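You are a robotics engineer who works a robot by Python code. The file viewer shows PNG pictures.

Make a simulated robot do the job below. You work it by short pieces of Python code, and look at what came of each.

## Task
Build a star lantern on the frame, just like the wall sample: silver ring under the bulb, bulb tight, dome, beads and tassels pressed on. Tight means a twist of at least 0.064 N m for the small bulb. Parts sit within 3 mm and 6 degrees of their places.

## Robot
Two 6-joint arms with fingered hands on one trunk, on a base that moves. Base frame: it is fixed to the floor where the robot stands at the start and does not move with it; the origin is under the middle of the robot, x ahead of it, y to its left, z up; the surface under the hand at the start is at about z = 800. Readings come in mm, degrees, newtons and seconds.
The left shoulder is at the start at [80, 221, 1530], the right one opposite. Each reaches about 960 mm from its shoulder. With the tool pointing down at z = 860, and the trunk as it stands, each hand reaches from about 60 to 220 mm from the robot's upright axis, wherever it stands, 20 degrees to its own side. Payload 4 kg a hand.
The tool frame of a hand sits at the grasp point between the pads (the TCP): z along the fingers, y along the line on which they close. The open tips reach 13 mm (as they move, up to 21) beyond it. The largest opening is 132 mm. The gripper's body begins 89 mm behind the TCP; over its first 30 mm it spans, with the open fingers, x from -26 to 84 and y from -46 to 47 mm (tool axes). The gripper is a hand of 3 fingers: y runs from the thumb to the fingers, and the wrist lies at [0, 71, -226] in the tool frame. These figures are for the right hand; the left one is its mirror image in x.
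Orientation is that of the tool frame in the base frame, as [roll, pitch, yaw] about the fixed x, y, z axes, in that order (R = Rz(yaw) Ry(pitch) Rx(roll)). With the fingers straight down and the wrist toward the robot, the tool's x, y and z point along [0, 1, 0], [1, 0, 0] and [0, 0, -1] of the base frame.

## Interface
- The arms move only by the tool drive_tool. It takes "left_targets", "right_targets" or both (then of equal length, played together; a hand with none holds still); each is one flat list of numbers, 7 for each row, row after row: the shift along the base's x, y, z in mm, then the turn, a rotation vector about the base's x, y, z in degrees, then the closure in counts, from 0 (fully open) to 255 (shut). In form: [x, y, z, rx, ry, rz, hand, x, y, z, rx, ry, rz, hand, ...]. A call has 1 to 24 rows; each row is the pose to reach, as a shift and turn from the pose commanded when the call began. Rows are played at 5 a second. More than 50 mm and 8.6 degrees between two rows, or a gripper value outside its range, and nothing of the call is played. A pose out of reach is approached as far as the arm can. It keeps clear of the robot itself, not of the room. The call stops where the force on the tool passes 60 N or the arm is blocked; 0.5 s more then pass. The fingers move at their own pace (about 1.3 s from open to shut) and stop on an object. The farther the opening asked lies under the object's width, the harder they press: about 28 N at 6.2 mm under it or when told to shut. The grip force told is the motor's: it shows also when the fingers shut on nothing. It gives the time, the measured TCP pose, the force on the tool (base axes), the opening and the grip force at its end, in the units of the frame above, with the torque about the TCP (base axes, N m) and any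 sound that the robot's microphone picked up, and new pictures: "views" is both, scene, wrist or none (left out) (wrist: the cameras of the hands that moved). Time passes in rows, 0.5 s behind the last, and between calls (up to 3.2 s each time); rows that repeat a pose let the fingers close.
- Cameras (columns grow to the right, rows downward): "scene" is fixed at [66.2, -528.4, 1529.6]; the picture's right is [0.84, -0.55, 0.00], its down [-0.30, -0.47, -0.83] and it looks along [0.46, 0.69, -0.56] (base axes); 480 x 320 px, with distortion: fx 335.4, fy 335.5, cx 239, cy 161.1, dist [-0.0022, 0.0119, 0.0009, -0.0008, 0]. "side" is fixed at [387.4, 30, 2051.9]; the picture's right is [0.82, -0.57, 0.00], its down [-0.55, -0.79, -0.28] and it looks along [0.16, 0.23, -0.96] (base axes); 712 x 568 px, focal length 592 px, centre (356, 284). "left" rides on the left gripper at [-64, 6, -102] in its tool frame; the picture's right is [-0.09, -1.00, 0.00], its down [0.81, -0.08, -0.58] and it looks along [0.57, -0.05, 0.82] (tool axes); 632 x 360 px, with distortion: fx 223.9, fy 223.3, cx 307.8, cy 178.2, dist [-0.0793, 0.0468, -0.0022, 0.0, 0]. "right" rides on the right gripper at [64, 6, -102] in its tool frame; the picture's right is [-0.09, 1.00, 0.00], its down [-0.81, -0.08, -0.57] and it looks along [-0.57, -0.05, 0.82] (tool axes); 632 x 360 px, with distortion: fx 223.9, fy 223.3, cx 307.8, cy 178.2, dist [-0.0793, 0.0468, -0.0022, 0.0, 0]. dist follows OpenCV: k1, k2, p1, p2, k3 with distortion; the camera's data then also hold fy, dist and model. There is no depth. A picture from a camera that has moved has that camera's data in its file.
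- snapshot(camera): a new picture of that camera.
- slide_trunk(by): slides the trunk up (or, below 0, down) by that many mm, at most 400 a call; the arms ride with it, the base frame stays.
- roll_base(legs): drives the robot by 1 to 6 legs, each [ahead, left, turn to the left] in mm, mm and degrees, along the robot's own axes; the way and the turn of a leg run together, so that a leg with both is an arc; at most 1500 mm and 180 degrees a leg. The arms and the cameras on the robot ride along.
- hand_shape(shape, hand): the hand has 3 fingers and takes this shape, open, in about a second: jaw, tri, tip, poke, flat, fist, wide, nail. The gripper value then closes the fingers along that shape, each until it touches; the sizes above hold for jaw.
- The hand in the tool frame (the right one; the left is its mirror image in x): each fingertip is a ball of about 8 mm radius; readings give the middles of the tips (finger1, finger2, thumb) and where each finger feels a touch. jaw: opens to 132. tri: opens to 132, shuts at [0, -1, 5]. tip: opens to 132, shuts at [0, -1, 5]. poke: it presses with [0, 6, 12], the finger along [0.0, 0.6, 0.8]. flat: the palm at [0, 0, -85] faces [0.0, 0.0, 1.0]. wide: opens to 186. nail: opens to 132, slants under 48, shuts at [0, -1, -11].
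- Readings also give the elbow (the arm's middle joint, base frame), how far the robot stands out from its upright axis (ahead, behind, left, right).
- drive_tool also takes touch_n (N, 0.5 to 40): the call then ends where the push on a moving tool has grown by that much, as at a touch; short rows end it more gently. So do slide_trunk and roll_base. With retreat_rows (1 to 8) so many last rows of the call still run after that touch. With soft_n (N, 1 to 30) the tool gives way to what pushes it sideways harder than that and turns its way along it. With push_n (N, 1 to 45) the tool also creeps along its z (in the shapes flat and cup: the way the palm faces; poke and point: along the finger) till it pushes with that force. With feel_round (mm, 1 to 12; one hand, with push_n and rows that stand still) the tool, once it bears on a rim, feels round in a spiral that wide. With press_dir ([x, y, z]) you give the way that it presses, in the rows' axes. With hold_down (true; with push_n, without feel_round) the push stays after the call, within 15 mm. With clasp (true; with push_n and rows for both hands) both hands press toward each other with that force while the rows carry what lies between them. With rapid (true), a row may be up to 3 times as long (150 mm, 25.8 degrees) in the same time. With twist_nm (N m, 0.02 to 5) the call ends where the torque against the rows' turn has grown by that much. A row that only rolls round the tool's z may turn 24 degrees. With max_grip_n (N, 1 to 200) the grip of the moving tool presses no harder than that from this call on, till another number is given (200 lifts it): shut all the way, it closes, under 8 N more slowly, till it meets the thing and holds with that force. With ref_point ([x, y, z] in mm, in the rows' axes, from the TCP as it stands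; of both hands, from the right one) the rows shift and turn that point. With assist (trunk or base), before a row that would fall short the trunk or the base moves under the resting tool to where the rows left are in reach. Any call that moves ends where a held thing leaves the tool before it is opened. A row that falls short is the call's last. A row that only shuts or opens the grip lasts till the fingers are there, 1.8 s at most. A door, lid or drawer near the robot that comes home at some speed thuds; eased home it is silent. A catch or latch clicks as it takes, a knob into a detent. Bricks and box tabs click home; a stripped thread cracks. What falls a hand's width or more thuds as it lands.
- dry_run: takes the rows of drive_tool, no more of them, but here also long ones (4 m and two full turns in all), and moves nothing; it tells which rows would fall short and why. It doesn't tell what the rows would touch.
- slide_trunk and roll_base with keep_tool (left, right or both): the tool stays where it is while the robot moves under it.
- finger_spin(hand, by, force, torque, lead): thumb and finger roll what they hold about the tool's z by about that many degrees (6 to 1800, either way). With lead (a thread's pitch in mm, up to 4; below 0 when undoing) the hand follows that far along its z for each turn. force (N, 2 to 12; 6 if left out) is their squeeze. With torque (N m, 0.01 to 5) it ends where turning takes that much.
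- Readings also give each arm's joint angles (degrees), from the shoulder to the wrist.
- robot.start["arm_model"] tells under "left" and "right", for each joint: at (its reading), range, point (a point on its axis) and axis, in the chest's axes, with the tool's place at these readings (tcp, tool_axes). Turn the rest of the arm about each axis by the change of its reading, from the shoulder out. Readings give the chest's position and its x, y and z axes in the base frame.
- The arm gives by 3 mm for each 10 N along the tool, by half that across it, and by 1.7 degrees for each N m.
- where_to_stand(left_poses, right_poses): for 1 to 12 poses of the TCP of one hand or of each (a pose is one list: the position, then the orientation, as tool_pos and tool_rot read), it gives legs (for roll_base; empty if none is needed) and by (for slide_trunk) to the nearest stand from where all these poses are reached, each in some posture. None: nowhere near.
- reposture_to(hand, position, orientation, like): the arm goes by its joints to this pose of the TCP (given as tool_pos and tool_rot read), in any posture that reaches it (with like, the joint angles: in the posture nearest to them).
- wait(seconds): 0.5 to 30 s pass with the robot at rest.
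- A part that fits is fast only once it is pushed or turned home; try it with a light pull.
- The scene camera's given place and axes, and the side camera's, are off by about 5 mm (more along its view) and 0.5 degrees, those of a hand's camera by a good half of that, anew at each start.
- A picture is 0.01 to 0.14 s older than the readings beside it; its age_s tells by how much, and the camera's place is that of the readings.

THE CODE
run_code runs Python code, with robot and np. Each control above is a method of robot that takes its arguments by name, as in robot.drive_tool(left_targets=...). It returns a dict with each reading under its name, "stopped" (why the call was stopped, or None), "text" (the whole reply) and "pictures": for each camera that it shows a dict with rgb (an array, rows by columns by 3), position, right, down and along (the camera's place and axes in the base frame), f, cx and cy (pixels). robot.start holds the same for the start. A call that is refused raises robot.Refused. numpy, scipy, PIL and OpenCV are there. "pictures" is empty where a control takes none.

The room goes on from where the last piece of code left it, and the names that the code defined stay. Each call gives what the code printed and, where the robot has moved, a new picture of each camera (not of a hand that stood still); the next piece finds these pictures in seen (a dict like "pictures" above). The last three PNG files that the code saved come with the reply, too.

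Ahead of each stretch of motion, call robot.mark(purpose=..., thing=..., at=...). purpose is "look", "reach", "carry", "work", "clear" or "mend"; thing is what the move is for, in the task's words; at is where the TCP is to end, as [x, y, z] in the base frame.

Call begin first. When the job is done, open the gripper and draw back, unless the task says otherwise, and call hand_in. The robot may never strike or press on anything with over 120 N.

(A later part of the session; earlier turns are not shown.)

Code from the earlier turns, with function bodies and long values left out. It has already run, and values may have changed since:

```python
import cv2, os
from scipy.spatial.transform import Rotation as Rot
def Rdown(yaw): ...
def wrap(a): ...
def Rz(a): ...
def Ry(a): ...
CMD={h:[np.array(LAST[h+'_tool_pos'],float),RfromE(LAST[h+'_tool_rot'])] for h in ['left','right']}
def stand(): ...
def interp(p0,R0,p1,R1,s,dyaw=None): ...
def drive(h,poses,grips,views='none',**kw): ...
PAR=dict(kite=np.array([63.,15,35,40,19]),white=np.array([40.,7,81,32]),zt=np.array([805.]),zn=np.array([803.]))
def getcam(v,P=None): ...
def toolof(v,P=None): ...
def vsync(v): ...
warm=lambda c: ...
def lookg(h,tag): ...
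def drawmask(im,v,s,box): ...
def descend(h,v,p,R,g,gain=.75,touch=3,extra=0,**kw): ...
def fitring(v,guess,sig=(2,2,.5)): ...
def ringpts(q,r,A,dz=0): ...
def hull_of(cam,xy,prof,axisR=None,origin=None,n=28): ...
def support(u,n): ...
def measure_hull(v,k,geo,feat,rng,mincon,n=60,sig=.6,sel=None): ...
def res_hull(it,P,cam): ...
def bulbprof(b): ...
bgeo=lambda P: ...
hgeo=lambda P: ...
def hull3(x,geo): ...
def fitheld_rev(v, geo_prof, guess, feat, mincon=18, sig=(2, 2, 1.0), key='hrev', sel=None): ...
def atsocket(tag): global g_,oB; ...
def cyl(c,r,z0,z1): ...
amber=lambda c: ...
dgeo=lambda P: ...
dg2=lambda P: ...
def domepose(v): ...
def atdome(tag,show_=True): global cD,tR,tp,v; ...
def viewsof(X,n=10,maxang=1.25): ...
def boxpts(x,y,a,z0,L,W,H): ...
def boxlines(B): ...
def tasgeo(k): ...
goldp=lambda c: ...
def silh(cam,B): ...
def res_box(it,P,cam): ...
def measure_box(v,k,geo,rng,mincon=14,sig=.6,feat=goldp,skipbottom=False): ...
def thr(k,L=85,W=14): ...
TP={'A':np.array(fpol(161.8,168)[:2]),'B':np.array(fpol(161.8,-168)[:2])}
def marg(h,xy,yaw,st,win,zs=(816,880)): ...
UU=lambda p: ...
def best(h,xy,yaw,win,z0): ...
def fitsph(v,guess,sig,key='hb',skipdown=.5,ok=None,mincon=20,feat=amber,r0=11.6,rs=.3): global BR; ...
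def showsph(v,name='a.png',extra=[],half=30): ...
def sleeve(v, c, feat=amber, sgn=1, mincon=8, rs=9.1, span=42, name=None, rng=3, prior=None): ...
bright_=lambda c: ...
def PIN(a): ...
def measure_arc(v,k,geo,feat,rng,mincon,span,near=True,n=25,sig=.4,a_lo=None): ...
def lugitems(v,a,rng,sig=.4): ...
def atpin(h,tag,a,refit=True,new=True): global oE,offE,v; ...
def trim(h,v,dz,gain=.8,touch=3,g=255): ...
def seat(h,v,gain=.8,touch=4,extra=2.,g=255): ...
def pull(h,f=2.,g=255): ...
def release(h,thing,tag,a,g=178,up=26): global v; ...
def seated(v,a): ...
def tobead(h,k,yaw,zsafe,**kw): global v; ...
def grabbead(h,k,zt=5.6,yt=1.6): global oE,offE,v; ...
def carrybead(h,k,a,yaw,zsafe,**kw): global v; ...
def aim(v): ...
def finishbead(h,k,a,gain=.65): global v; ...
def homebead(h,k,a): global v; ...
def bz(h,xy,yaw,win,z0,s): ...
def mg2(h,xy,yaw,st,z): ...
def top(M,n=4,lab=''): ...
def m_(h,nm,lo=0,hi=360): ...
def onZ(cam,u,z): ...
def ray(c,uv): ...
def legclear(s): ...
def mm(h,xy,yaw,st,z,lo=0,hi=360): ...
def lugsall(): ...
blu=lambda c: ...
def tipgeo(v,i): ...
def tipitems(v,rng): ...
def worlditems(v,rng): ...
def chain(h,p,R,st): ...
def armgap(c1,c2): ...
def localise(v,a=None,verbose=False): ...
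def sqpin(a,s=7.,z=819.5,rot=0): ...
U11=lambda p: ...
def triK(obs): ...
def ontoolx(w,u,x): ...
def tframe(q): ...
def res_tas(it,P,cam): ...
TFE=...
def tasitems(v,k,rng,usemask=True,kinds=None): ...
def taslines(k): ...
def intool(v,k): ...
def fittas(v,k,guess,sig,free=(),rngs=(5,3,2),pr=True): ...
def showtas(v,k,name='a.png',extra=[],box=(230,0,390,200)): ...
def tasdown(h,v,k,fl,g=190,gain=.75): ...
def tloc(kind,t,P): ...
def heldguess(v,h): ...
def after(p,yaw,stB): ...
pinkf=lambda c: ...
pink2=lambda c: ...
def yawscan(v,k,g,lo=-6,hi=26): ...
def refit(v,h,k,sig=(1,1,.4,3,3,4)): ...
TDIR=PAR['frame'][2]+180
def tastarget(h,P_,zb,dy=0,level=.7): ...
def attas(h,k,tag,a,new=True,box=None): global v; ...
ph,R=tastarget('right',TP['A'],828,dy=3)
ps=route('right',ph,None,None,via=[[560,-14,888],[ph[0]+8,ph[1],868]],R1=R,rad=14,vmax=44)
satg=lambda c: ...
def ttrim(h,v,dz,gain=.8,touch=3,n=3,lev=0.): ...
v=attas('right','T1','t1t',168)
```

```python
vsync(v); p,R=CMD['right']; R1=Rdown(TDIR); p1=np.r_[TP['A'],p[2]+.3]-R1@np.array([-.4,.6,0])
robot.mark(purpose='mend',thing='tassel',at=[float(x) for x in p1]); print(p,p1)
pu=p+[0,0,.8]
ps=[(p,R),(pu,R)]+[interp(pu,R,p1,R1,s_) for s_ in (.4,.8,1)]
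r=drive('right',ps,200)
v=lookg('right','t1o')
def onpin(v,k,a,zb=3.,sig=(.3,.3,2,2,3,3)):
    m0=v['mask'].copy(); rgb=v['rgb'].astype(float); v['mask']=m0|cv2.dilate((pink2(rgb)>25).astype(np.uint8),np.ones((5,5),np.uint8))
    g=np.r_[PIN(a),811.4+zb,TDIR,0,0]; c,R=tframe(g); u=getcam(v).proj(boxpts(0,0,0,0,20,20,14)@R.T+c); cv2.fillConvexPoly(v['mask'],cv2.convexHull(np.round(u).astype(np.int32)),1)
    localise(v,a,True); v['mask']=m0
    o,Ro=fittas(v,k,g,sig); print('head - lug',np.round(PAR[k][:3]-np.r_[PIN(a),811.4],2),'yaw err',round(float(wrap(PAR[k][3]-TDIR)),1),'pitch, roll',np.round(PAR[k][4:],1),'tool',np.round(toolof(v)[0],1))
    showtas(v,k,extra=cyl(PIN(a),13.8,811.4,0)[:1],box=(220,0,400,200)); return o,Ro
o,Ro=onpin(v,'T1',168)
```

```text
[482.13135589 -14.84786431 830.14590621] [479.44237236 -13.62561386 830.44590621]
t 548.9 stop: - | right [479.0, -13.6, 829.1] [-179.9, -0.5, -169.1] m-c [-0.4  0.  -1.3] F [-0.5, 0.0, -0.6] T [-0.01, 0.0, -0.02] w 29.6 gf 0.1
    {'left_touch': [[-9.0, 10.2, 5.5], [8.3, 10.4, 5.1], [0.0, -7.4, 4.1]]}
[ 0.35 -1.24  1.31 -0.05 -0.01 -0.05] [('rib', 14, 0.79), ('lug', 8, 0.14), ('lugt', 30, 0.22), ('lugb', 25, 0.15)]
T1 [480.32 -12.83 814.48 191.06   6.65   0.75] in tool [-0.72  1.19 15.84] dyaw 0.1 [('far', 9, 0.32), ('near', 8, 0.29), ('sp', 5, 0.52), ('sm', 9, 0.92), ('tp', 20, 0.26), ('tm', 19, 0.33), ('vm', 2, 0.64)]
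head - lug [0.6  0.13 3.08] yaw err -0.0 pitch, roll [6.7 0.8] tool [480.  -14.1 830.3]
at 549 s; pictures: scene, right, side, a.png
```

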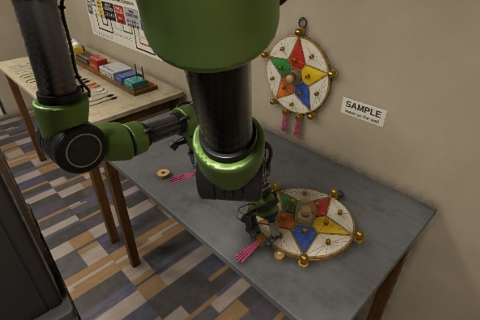

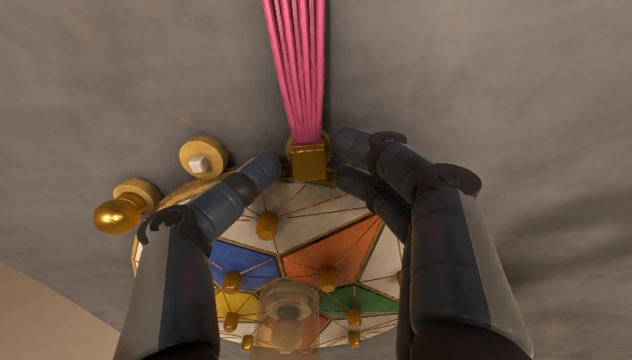

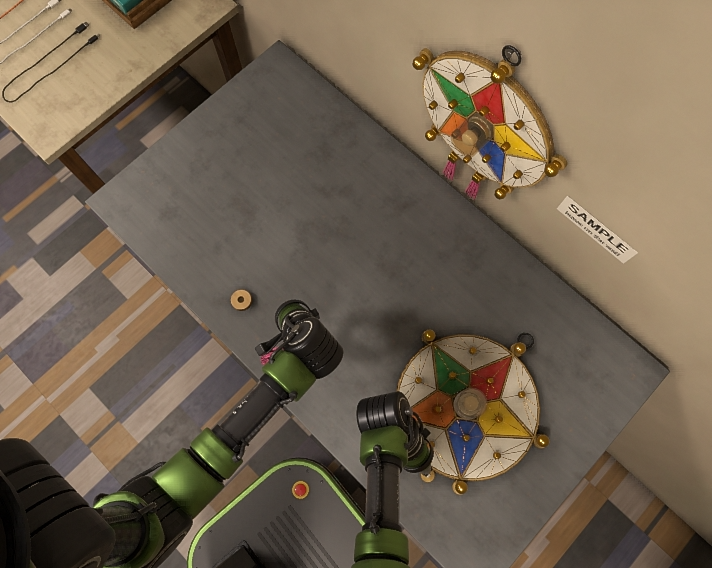

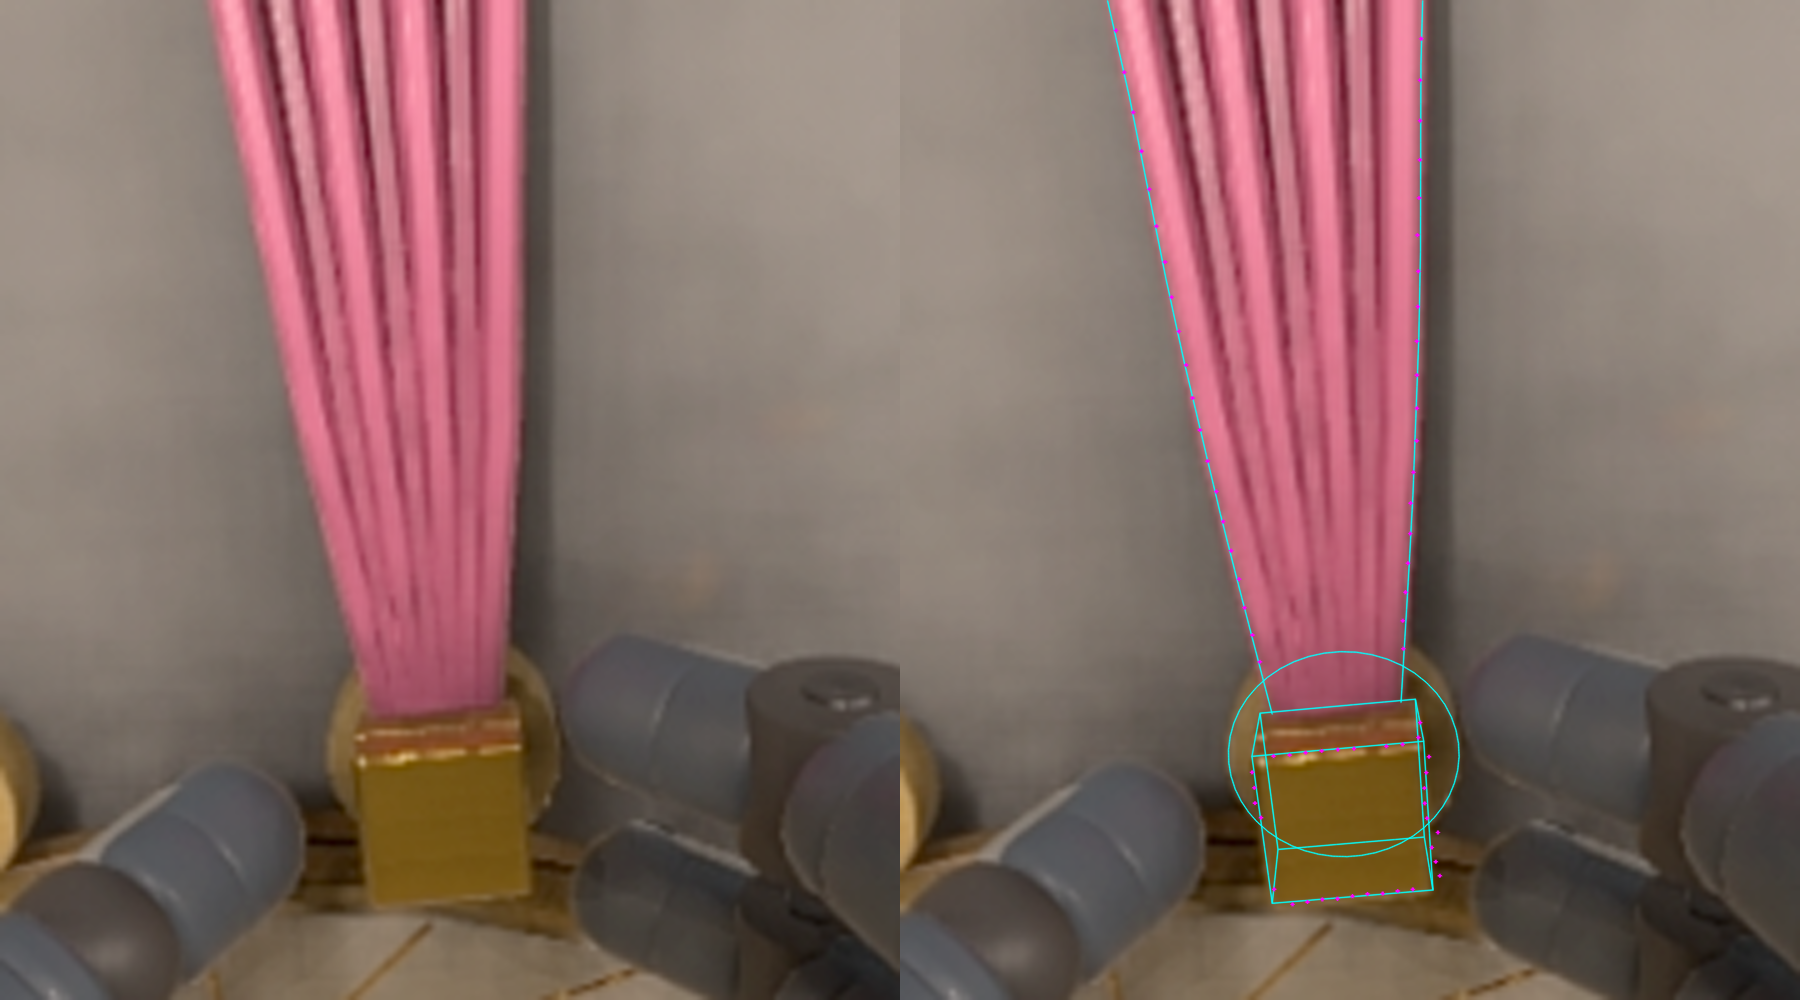

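```python
vsync(v); p,R=CMD['right']; c=np.array(PAR['T1'][:3]); R1=Rz(TDIR)@Ry(5.)@Rz(-TDIR)@Rdown(TDIR); p1=c-R1@np.array([-.3,.8,14.9]); print(p,p1)
r=drive('right',[interp(p,R,p1,R1,s_) for s_ in (.6,1)],200,touch_n=2.5)
v=lookg('right','t1o2'); o,Ro=onpin(v,'T1',168)
```

```text
[479.95583297 -14.09016557 830.32490046] [478.90146371 -13.9223192  829.29508441]
t 549.7 stop: - | right [478.1, -11.9, 828.9] [180.0, 5.1, -168.9] m-c [-0.8  2.  -0.4] F [-0.5, 0.1, 0.1] T [-0.05, -0.01, 0.0] w 29.6 gf 0.2
    {'left_touch': [[-9.4, 10.2, 5.0], [8.9, 10.0, 4.3], [-0.2, -6.9, 4.8]]}
[ 0.43 -1.09  1.39 -0.05 -0.03 -0.04] [('rib', 7, 1.08), ('lug', 7, 0.12), ('lugt', 32, 0.2), ('lugb', 25, 0.16)]
T1 [479.78 -12.22 816.52 191.04   8.17  -2.24] in tool [-0.31  1.1  14.08] dyaw -0.0 [('far', 8, 1.24), ('near', 9, 0.43), ('sp', 6, 0.95), ('sm', 5, 1.63), ('tp', 19, 0.33), ('tm', 19, 0.32), ('vp', 2, 1.63), ('vm', 7, 0.13)]
head - lug [0.06 0.74 5.12] yaw err -0.0 pitch, roll [ 8.2 -2.2] tool [478.4 -13.6 830.5]
at 550 s; pictures: scene, right, side, a.png
```

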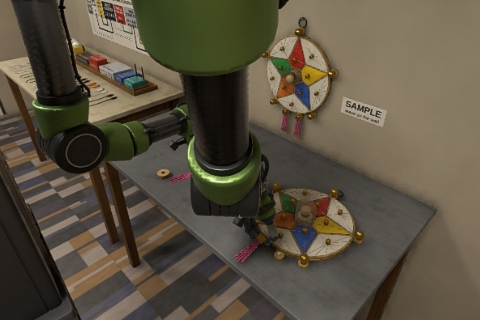

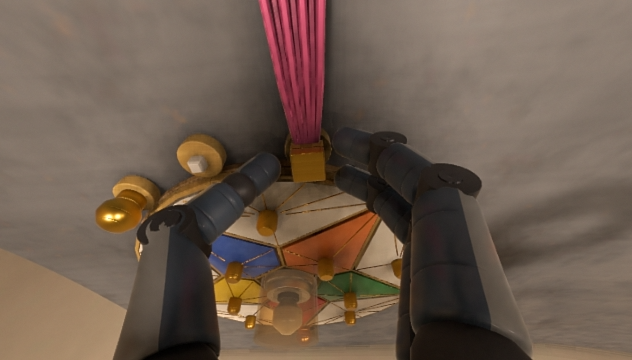

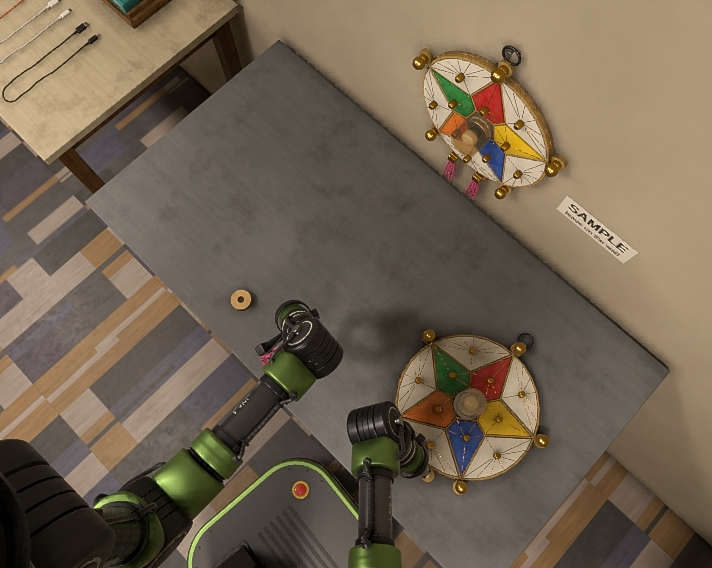

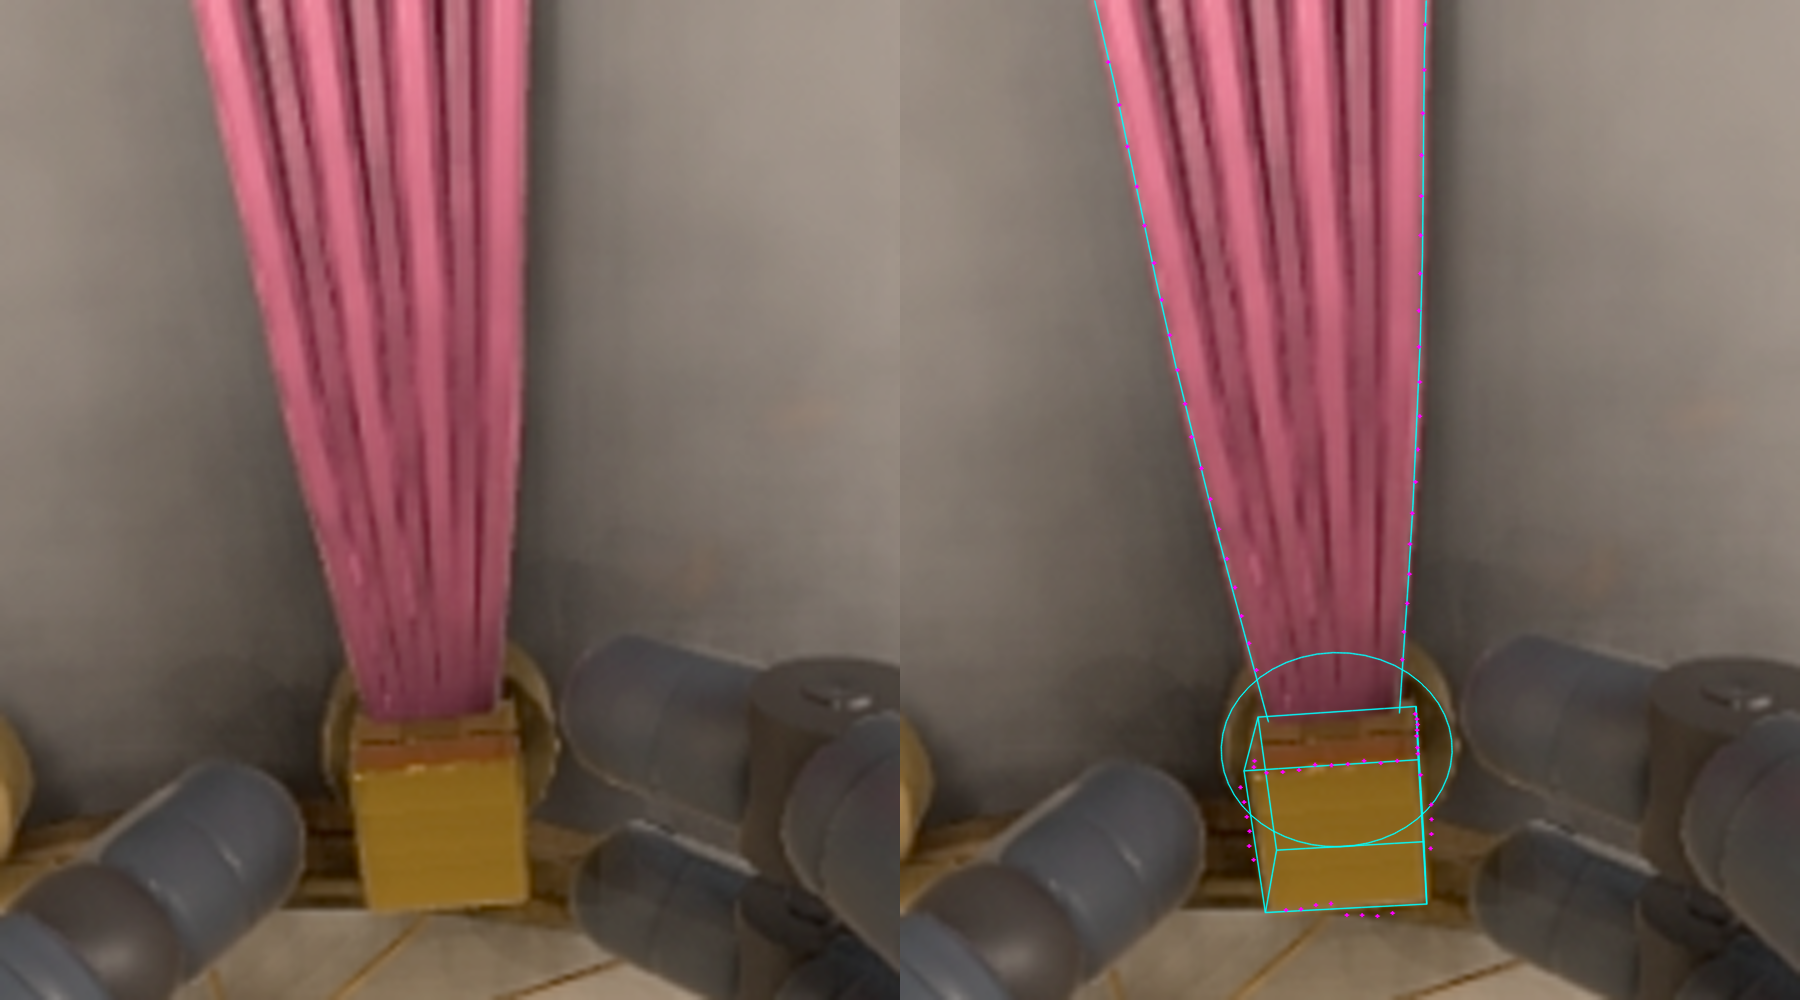

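```python
for k_ in ('far','sp','sm'): TFE[k_]=(goldp,12,TFE[k_][2])
p,R=CMD['right']; p=p-[0,0,1.3]
r=drive('right',[(p,R)]*4,255,max_grip_n=14)
robot.mark(purpose='work',thing='tassel',at=[479.4,-13.7,826.5])
c=p+R@np.array([-.4,1,10.]); ps=[]
for a_ in (2.7,5.4): Rr=Rz(TDIR)@Ry(-a_)@Rz(-TDIR); ps.append((c+Rr@(p-c)+Rz(TDIR)@[-.07*a_,0,0],Rr@R))
r=drive('right',ps,255)
v=lookg('right','t1g2'); o,Ro=onpin(v,'T1',168)
```

```text
t 551.1 stop: - | right [479.1, -13.0, 827.6] [-179.9, 5.1, -168.9] m-c [ 0.2  0.9 -0.4] F [-0.23, 0.21, -0.14] T [0.03, 0.02, 0.0] w 15.0 gf 9.9
    {'left_touch': [[-8.7, 9.5, 4.3], [9.0, 10.3, 5.3], [0.7, -8.5, 4.0]], 'right_touch': [[10.1, 8.7, 4.5], [-7.8, 9.0, 4.6], [-0.6, -8.2, 3.0]]}
t 552.0 stop: - | right [478.8, -12.6, 828.1] [-179.8, -0.3, -168.7] m-c [-1.4  1.1  0. ] F [-0.6, -0.7, -0.3] T [0.01, -0.04, -0.01] w 14.5 gf 10.4
    {'left_touch': [[-8.6, 9.2, 5.2], [8.7, 10.1, 5.2], [-0.4, -7.7, 3.8]], 'right_touch': [[10.0, 8.6, 4.9], [-8.1, 9.8, 5.3], [0.2, -8.1, 3.3]]}
[ 1.1  -0.44  0.73 -0.    0.01 -0.12] [('rib', 16, 0.82), ('lug', 8, 0.16), ('lugt', 6, 1.0), ('lugt', 33, 0.27), ('lugb', 25, 0.18)]
T1 [479.96 -13.32 815.88 190.92   1.58   1.91] in tool [-0.15 -0.05 13.16] dyaw -0.2 [('far', 8, 0.27), ('near', 9, 0.73), ('sm', 3, 0.7), ('tp', 7, 0.86), ('vp', 5, 0.26)]
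head - lug [ 0.24 -0.36  4.48] yaw err -0.2 pitch, roll [1.6 1.9] tool [479.9 -13.3 829. ]
at 552 s; pictures: scene, right, side, a.png
```

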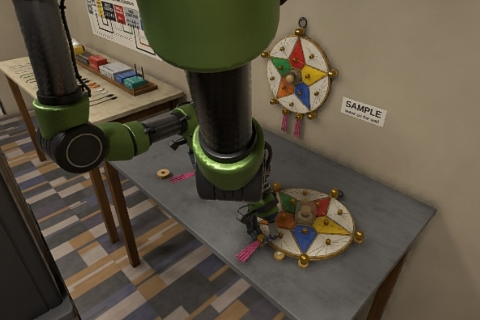

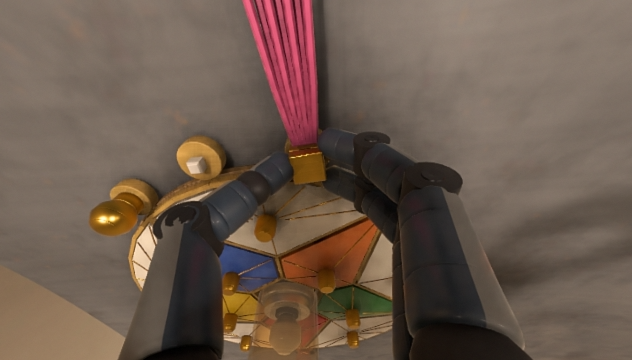

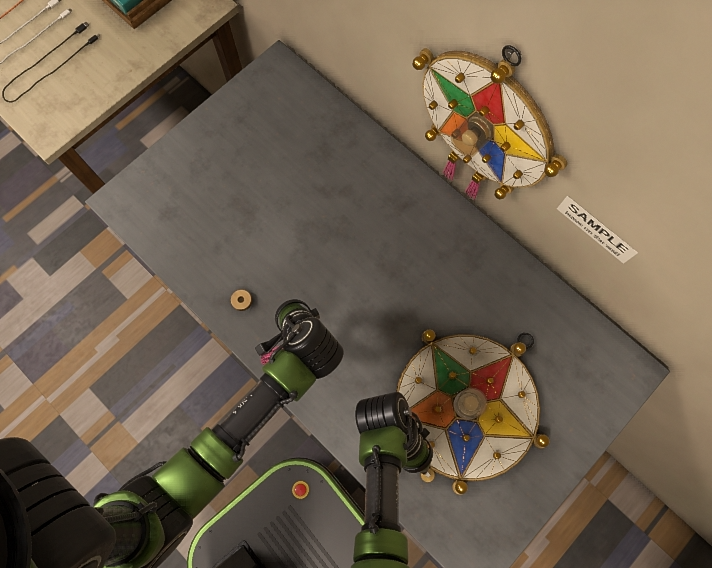

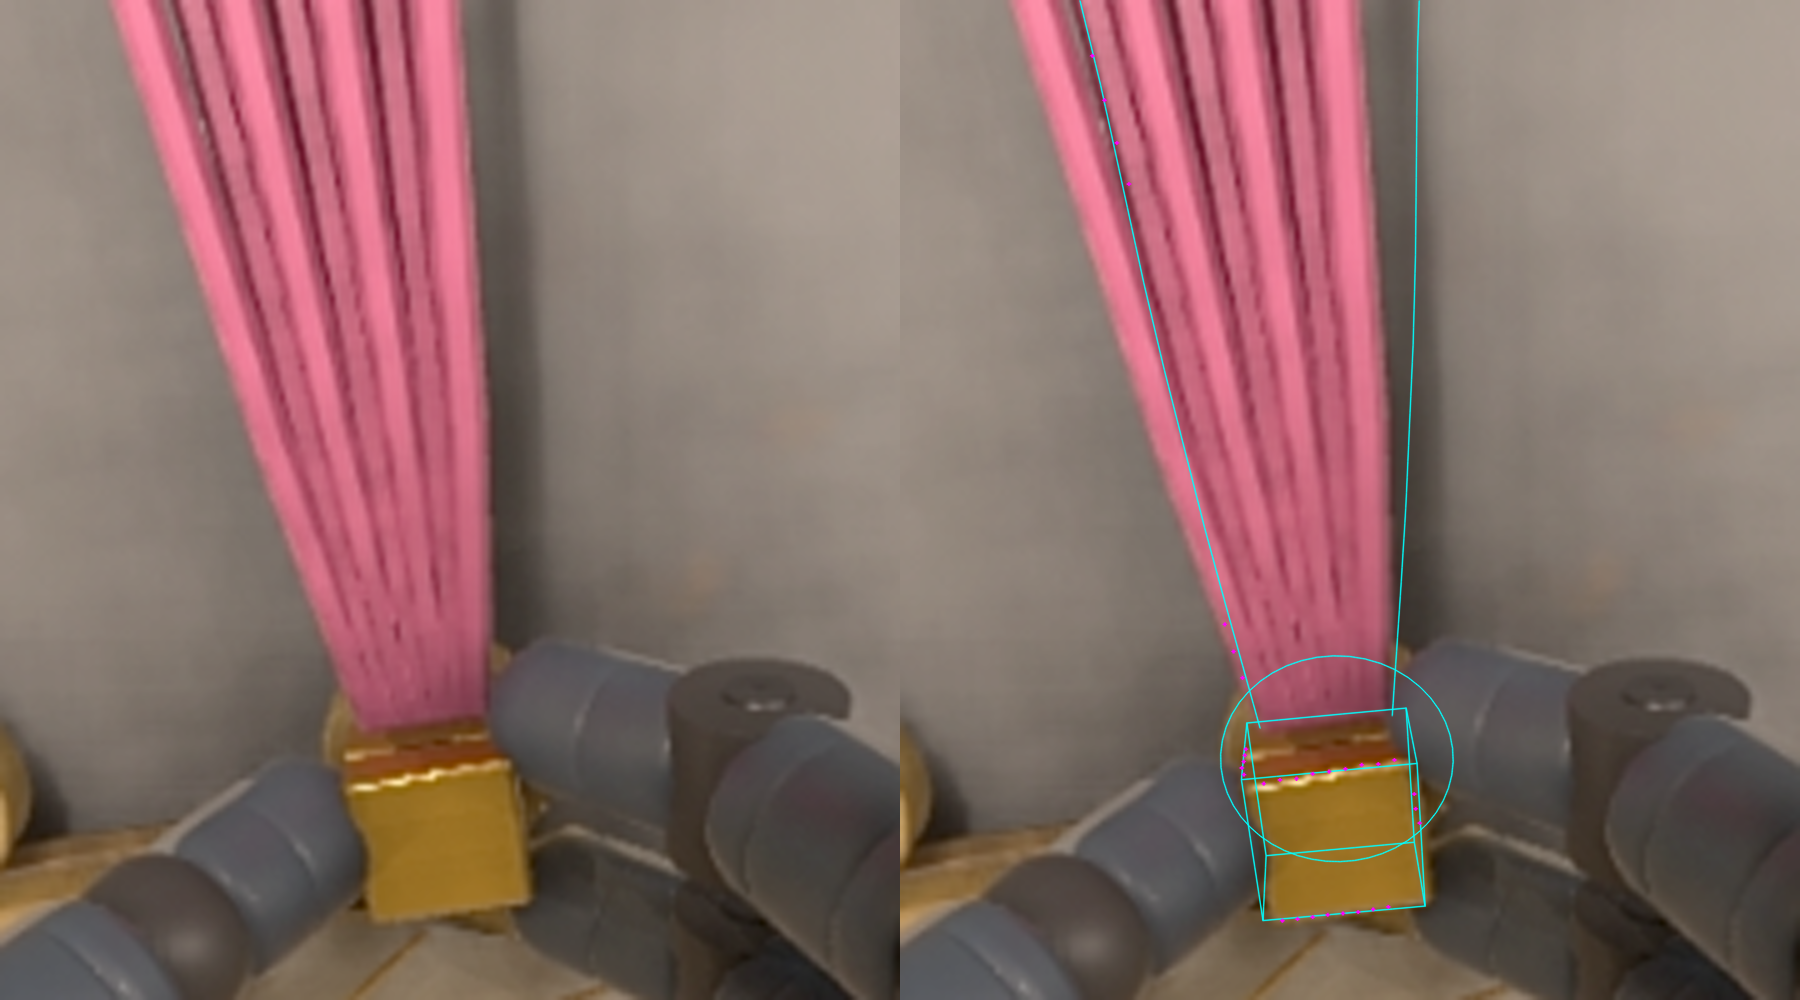

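```python
def onpin(v,k,a,zb=3.,sig=(.3,.3,2,3,3,3)):
    m0=v['mask'].copy(); rgb=v['rgb'].astype(float); v['mask']=m0|cv2.dilate((pink2(rgb)>25).astype(np.uint8),np.ones((5,5),np.uint8))
    g=np.r_[PIN(a),811.4+zb,TDIR,0,0]; c,R=tframe(g); u=getcam(v).proj(boxpts(0,0,0,0,20,20,14)@R.T+c); cv2.fillConvexPoly(v['mask'],cv2.convexHull(np.round(u).astype(np.int32)),1)
    localise(v,a,False); v['mask']=m0; g[3]+=yawscan(v,k,g,-12,13)
    o,Ro=fittas(v,k,g,sig,rngs=(4,3,2)); v['dy']=float(wrap(PAR[k][3]-TDIR)); print('head - lug',np.round(PAR[k][:3]-np.r_[PIN(a),811.4],2),'yaw err',round(v['dy'],1),'pitch, roll',np.round(PAR[k][4:],1),'tool',np.round(toolof(v)[0],1))
    showtas(v,k,extra=cyl(PIN(a),13.8,811.4,0)[:1],box=(220,0,400,200)); return o,Ro
o,Ro=onpin(v,'T1',168)
p,R=CMD['right']; c=p+R@np.r_[o[:2],0]; Rr=Rz(-v['dy']-.5); p1=c+Rr@(p-c); R1=Rr@R
r=drive('right',[(p1,R1)]*2,255)
r=drive('right',[(p1,R1)]*7,255,push_n=10)
v=lookg('right','t1u'); o,Ro=onpin(v,'T1',168,zb=1.2)
```

```text
T1 [480.06 -12.42 815.27 195.44   1.31  -0.86] in tool [-0.43  0.81 13.81] dyaw 4.4 [('far', 7, 0.13), ('near', 9, 0.36), ('sp', 2, 0.28), ('sm', 4, 0.41), ('tp', 20, 0.31), ('tm', 19, 0.26), ('vp', 5, 0.47)]
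head - lug [0.34 0.54 3.87] yaw err 4.4 pitch, roll [ 1.3 -0.9] tool [479.9 -13.2 829.1]
t 552.6 stop: - | right [480.2, -11.4, 826.8] [-179.8, -0.3, -173.3] m-c [ 0.1  2.2 -1.3] F [0.0, -0.4, -0.2] T [0.03, 0.02, -0.03] w 14.5 gf 9.7
    {'left_touch': [[-9.1, 9.9, 4.7], [8.8, 10.1, 5.3], [0.4, -7.5, 4.0]], 'right_touch': [[9.7, 8.3, 6.1], [-8.6, 10.1, 4.8], [0.1, -7.2, 2.9]]}
t 554.2 stop: - | right [479.6, -11.7, 823.7] [-179.8, -0.3, -173.3] m-c [0. 0. 0.] F [-0.24, -1.41, 7.15] T [0.03, 0.0, 0.07] w 16.6 gf 14.1
    {'left_touch': [[-9.1, 10.3, 5.7], [9.5, 10.6, 4.8], [-0.3, -7.7, 3.5]], 'right_touch': [[10.2, 8.8, 5.1], [-8.8, 10.4, 4.8], [0.3, -9.4, 2.9]], 'heard': 'snap'}
T1 [480.   -12.67 812.93 191.59   1.35  -1.63] in tool [ 0.07  0.43 11.1 ] dyaw 4.9 [('far', 7, 0.19), ('near', 8, 0.33), ('sp', 2, 0.39), ('sm', 4, 0.21), ('tp', 20, 0.24), ('tm', 17, 0.21), ('vp', 2, 1.31)]
head - lug [0.28 0.29 1.53] yaw err 0.5 pitch, roll [ 1.3 -1.6] tool [480.2 -13.  824. ]
at 554 s; pictures: scene, right, side, a.png
```

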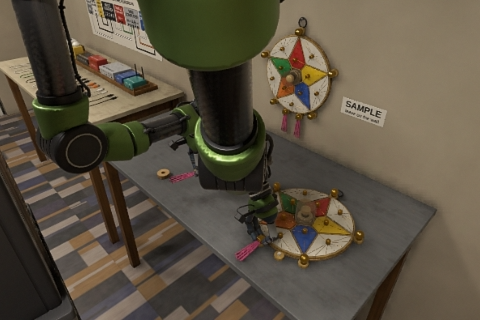

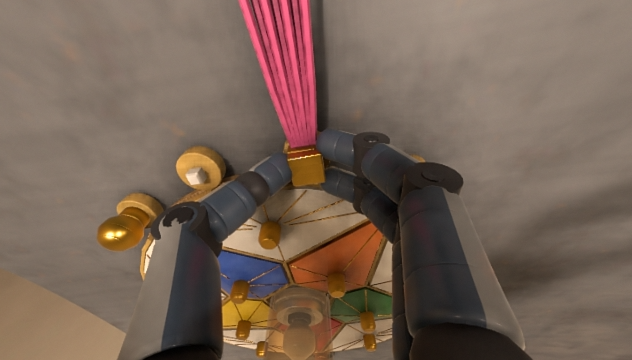

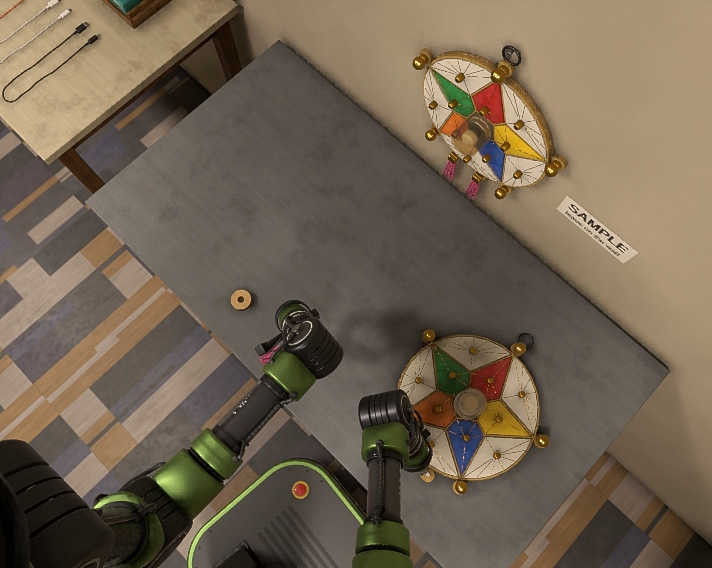

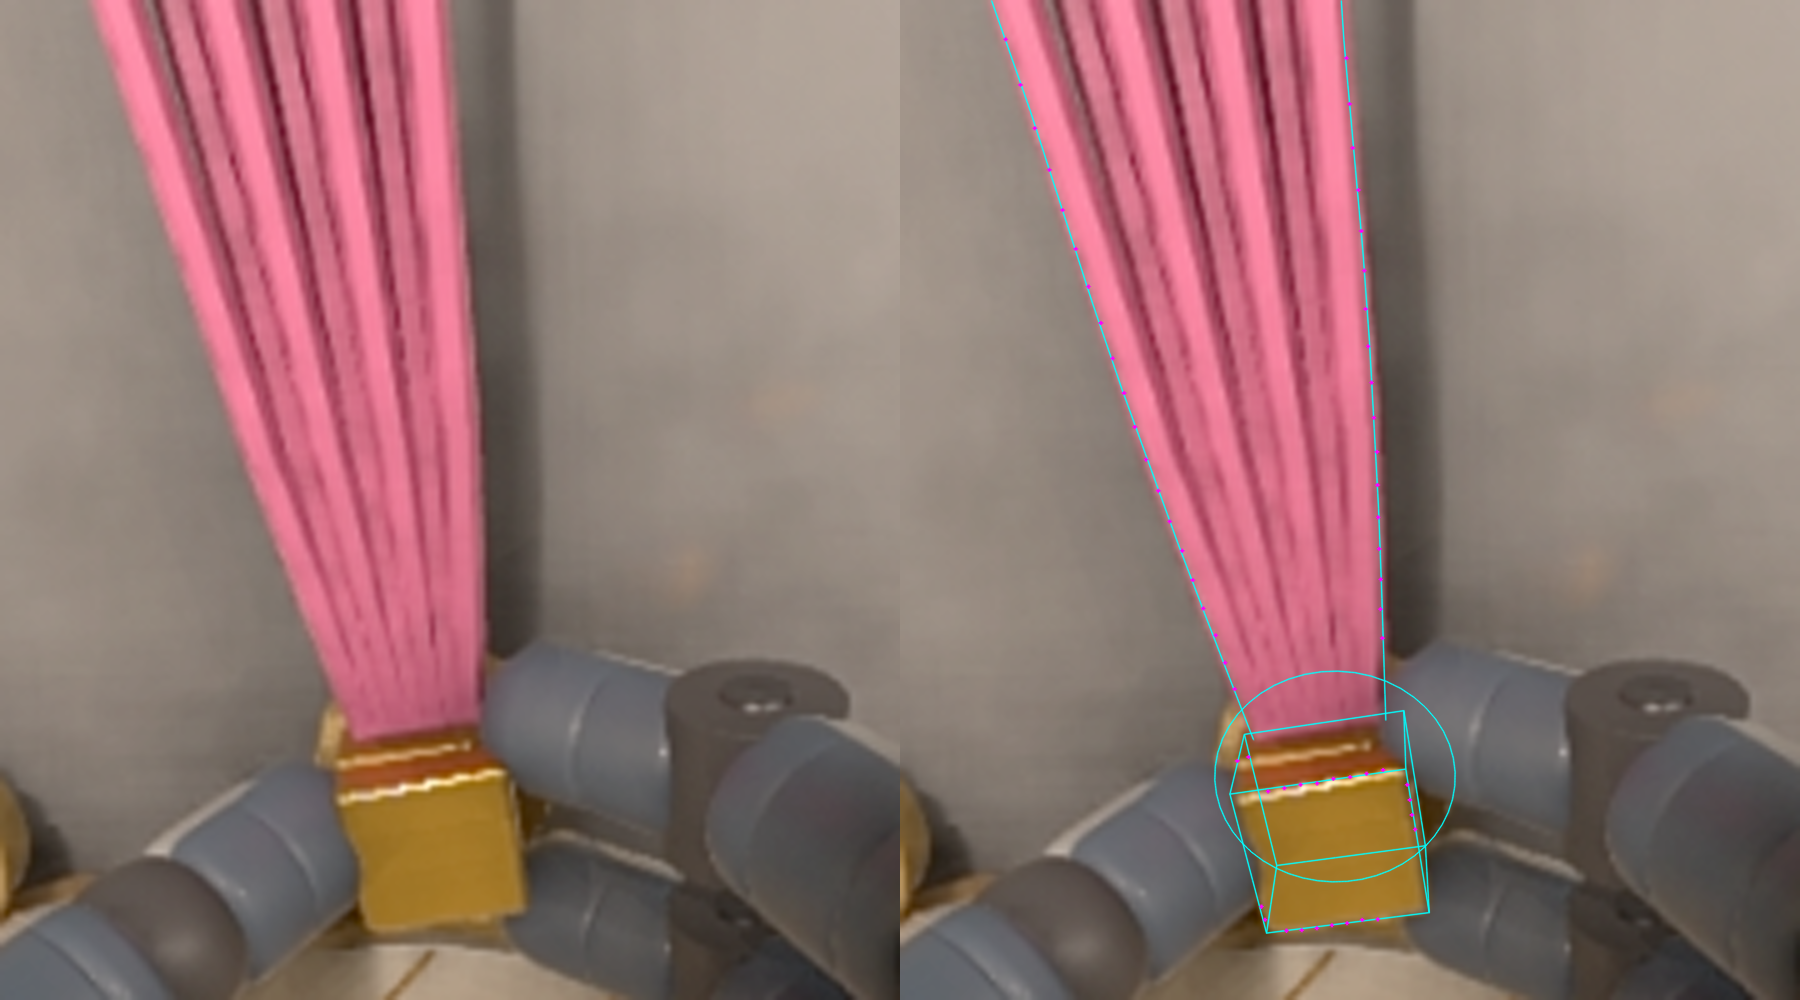

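```python
f=pull('right')
v=lookg('right','t1v'); o,Ro=onpin(v,'T1',168,zb=1.2)
st=stand(); Lc=[chain('left',np.r_[TP['B'],z],Rdown(12),st) for z in (826,870)]
for pk,yw in (([480,-450,900],-165),([480,-500,900],-165),([430,-520,900],-170),([520,-480,900],-160),([420,-470,900],-170)):
    print(pk,yw,round(mm('right',pk,yw,st,pk[2],150)),[round(armgap(chain('right',pk,Rdown(yw),st),l)) for l in Lc])
```

```text
t 556.0 stop: - | right [479.9, -12.7, 828.6] [-179.8, -0.3, -173.3] m-c [ 0.3 -1.  -2.3] F [1.61, 0.26, 0.18] T [0.0, 0.02, -0.02] w 14.9 gf 9.8
    {'left_touch': [[-8.9, 10.4, 4.6], [8.0, 9.9, 5.2], [0.2, -7.9, 3.9]], 'right_touch': [[10.0, 9.5, 5.2], [-8.0, 9.5, 5.1], [0.2, -9.1, 2.8]]}
pull: force [1.61, 0.26, 0.18] rose 4.9
T1 [479.89 -12.45 813.69 191.41   0.95  -0.79] in tool [-0.4   0.55 13.6 ] dyaw 4.7 [('far', 7, 0.35), ('near', 7, 0.33), ('sp', 2, 0.14), ('sm', 4, 0.3), ('tp', 20, 0.27), ('tm', 18, 0.17), ('vp', 4, 0.37)]
head - lug [0.17 0.51 2.29] yaw err 0.3 pitch, roll [ 1.  -0.8] tool [479.6 -13.  827.3]
[480, -450, 900] -165 16 [139, 130]
[480, -500, 900] -165 21 [180, 170]
[430, -520, 900] -170 6 [203, 197]
[520, -480, 900] -160 32 [159, 148]
[420, -470, 900] -170 -3 [171, 163]
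at 556 s; pictures: scene, right, side, a.png
```

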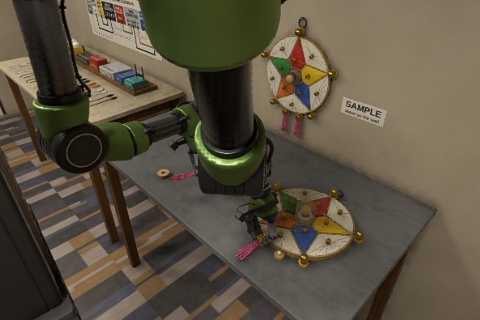

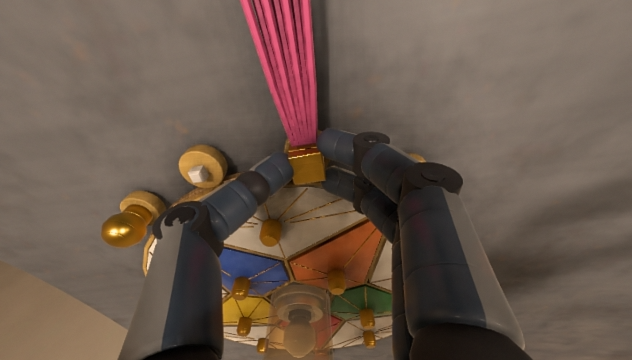

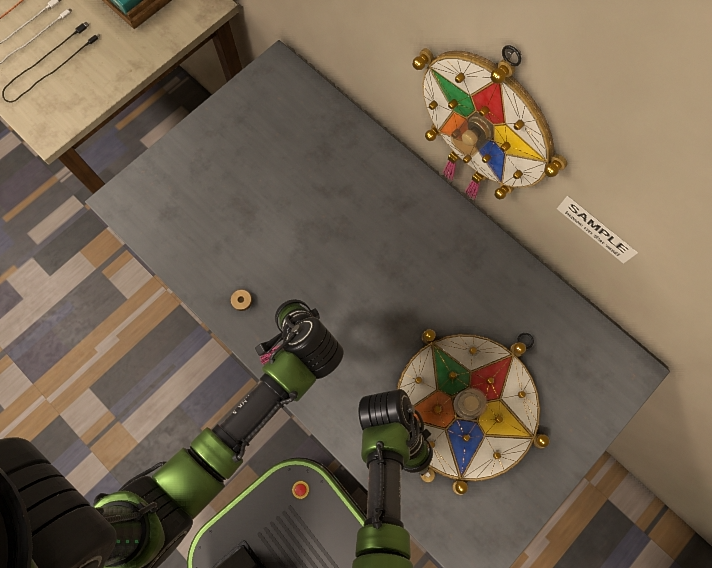

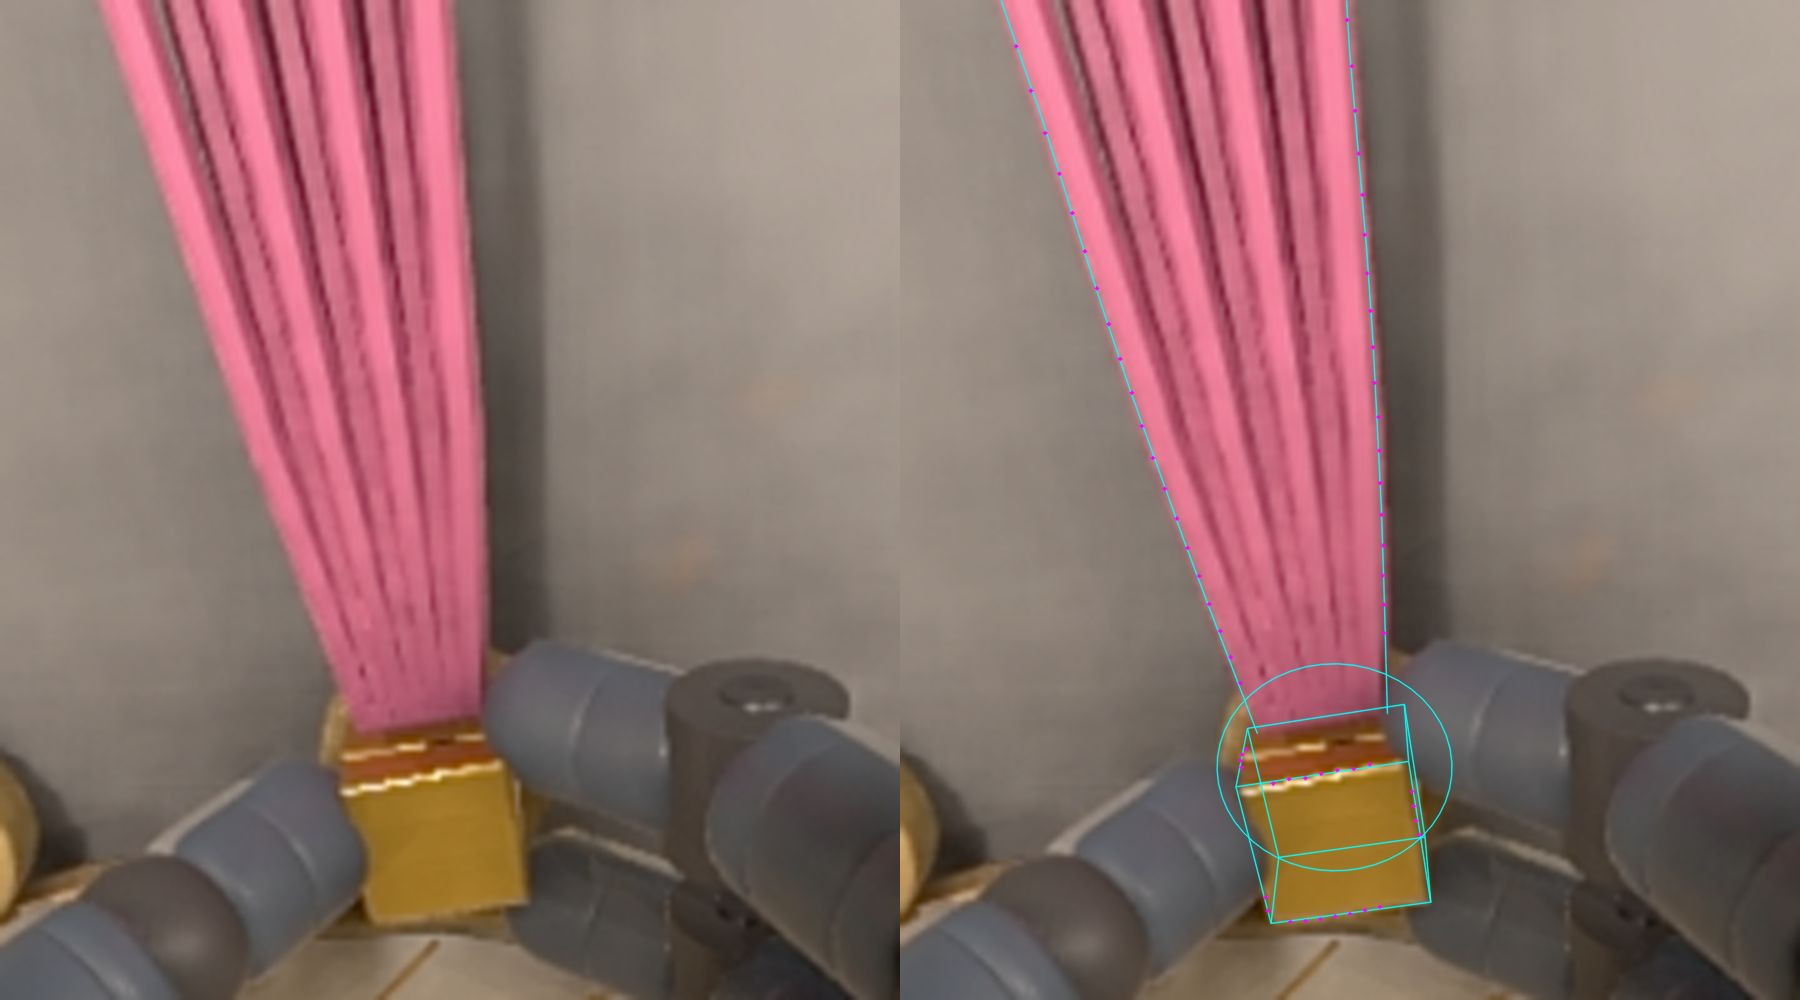

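```python
p,R=CMD['right']
robot.mark(purpose='work',thing='tassel',at=[479.7,-12.8,830.])
r=drive('right',[(p+[0,0,z],R) for z in (.5,1,1.5,2,2,2)],255,touch_n=2.4)
print(r['stopped'],r['right_tool_pos'],r.get('right_mean force'),r['right_wrist_force'])
v=lookg('right','t1pull'); onpin(v,'T1',168,zb=1.8)
```

```text
t 558.2 stop: stopped in row 6 (right hand): the force on the tool changed by as muc | right [478.4, -12.8, 828.4] [-179.9, -0.3, -173.3] m-c [0. 0. 0.] F [2.32, -0.07, -0.16] T [0.03, -0.01, -0.04] w 14.4 gf 13.9
    {'left_touch': [[-8.7, 10.2, 4.7], [8.5, 9.5, 4.2], [0.1, -7.8, 4.1]], 'right_touch': [[10.3, 10.0, 5.7], [-8.2, 9.5, 4.9], [-0.1, -8.5, 3.2]]}
stopped in row 6 (right hand): the force on the tool changed by as much as was asked; the commanded pose now lies on the row's line, as far along as the tool got [478.4, -12.8, 828.4] [2.32, -0.07, -0.16] [-0.1, -0.5, -0.7]
T1 [479.81 -12.37 813.87 191.38   0.78  -0.85] in tool [-0.34  0.64 13.86] dyaw 4.8 [('far', 7, 0.3), ('near', 7, 0.33), ('sp', 2, 0.15), ('sm', 3, 0.32), ('tp', 20, 0.31), ('tm', 18, 0.26), ('vp', 4, 0.51)]
head - lug [0.09 0.59 2.47] yaw err 0.3 pitch, roll [ 0.8 -0.9] tool [479.6 -13.  827.7]
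at 558 s; pictures: scene, side, a.png
```

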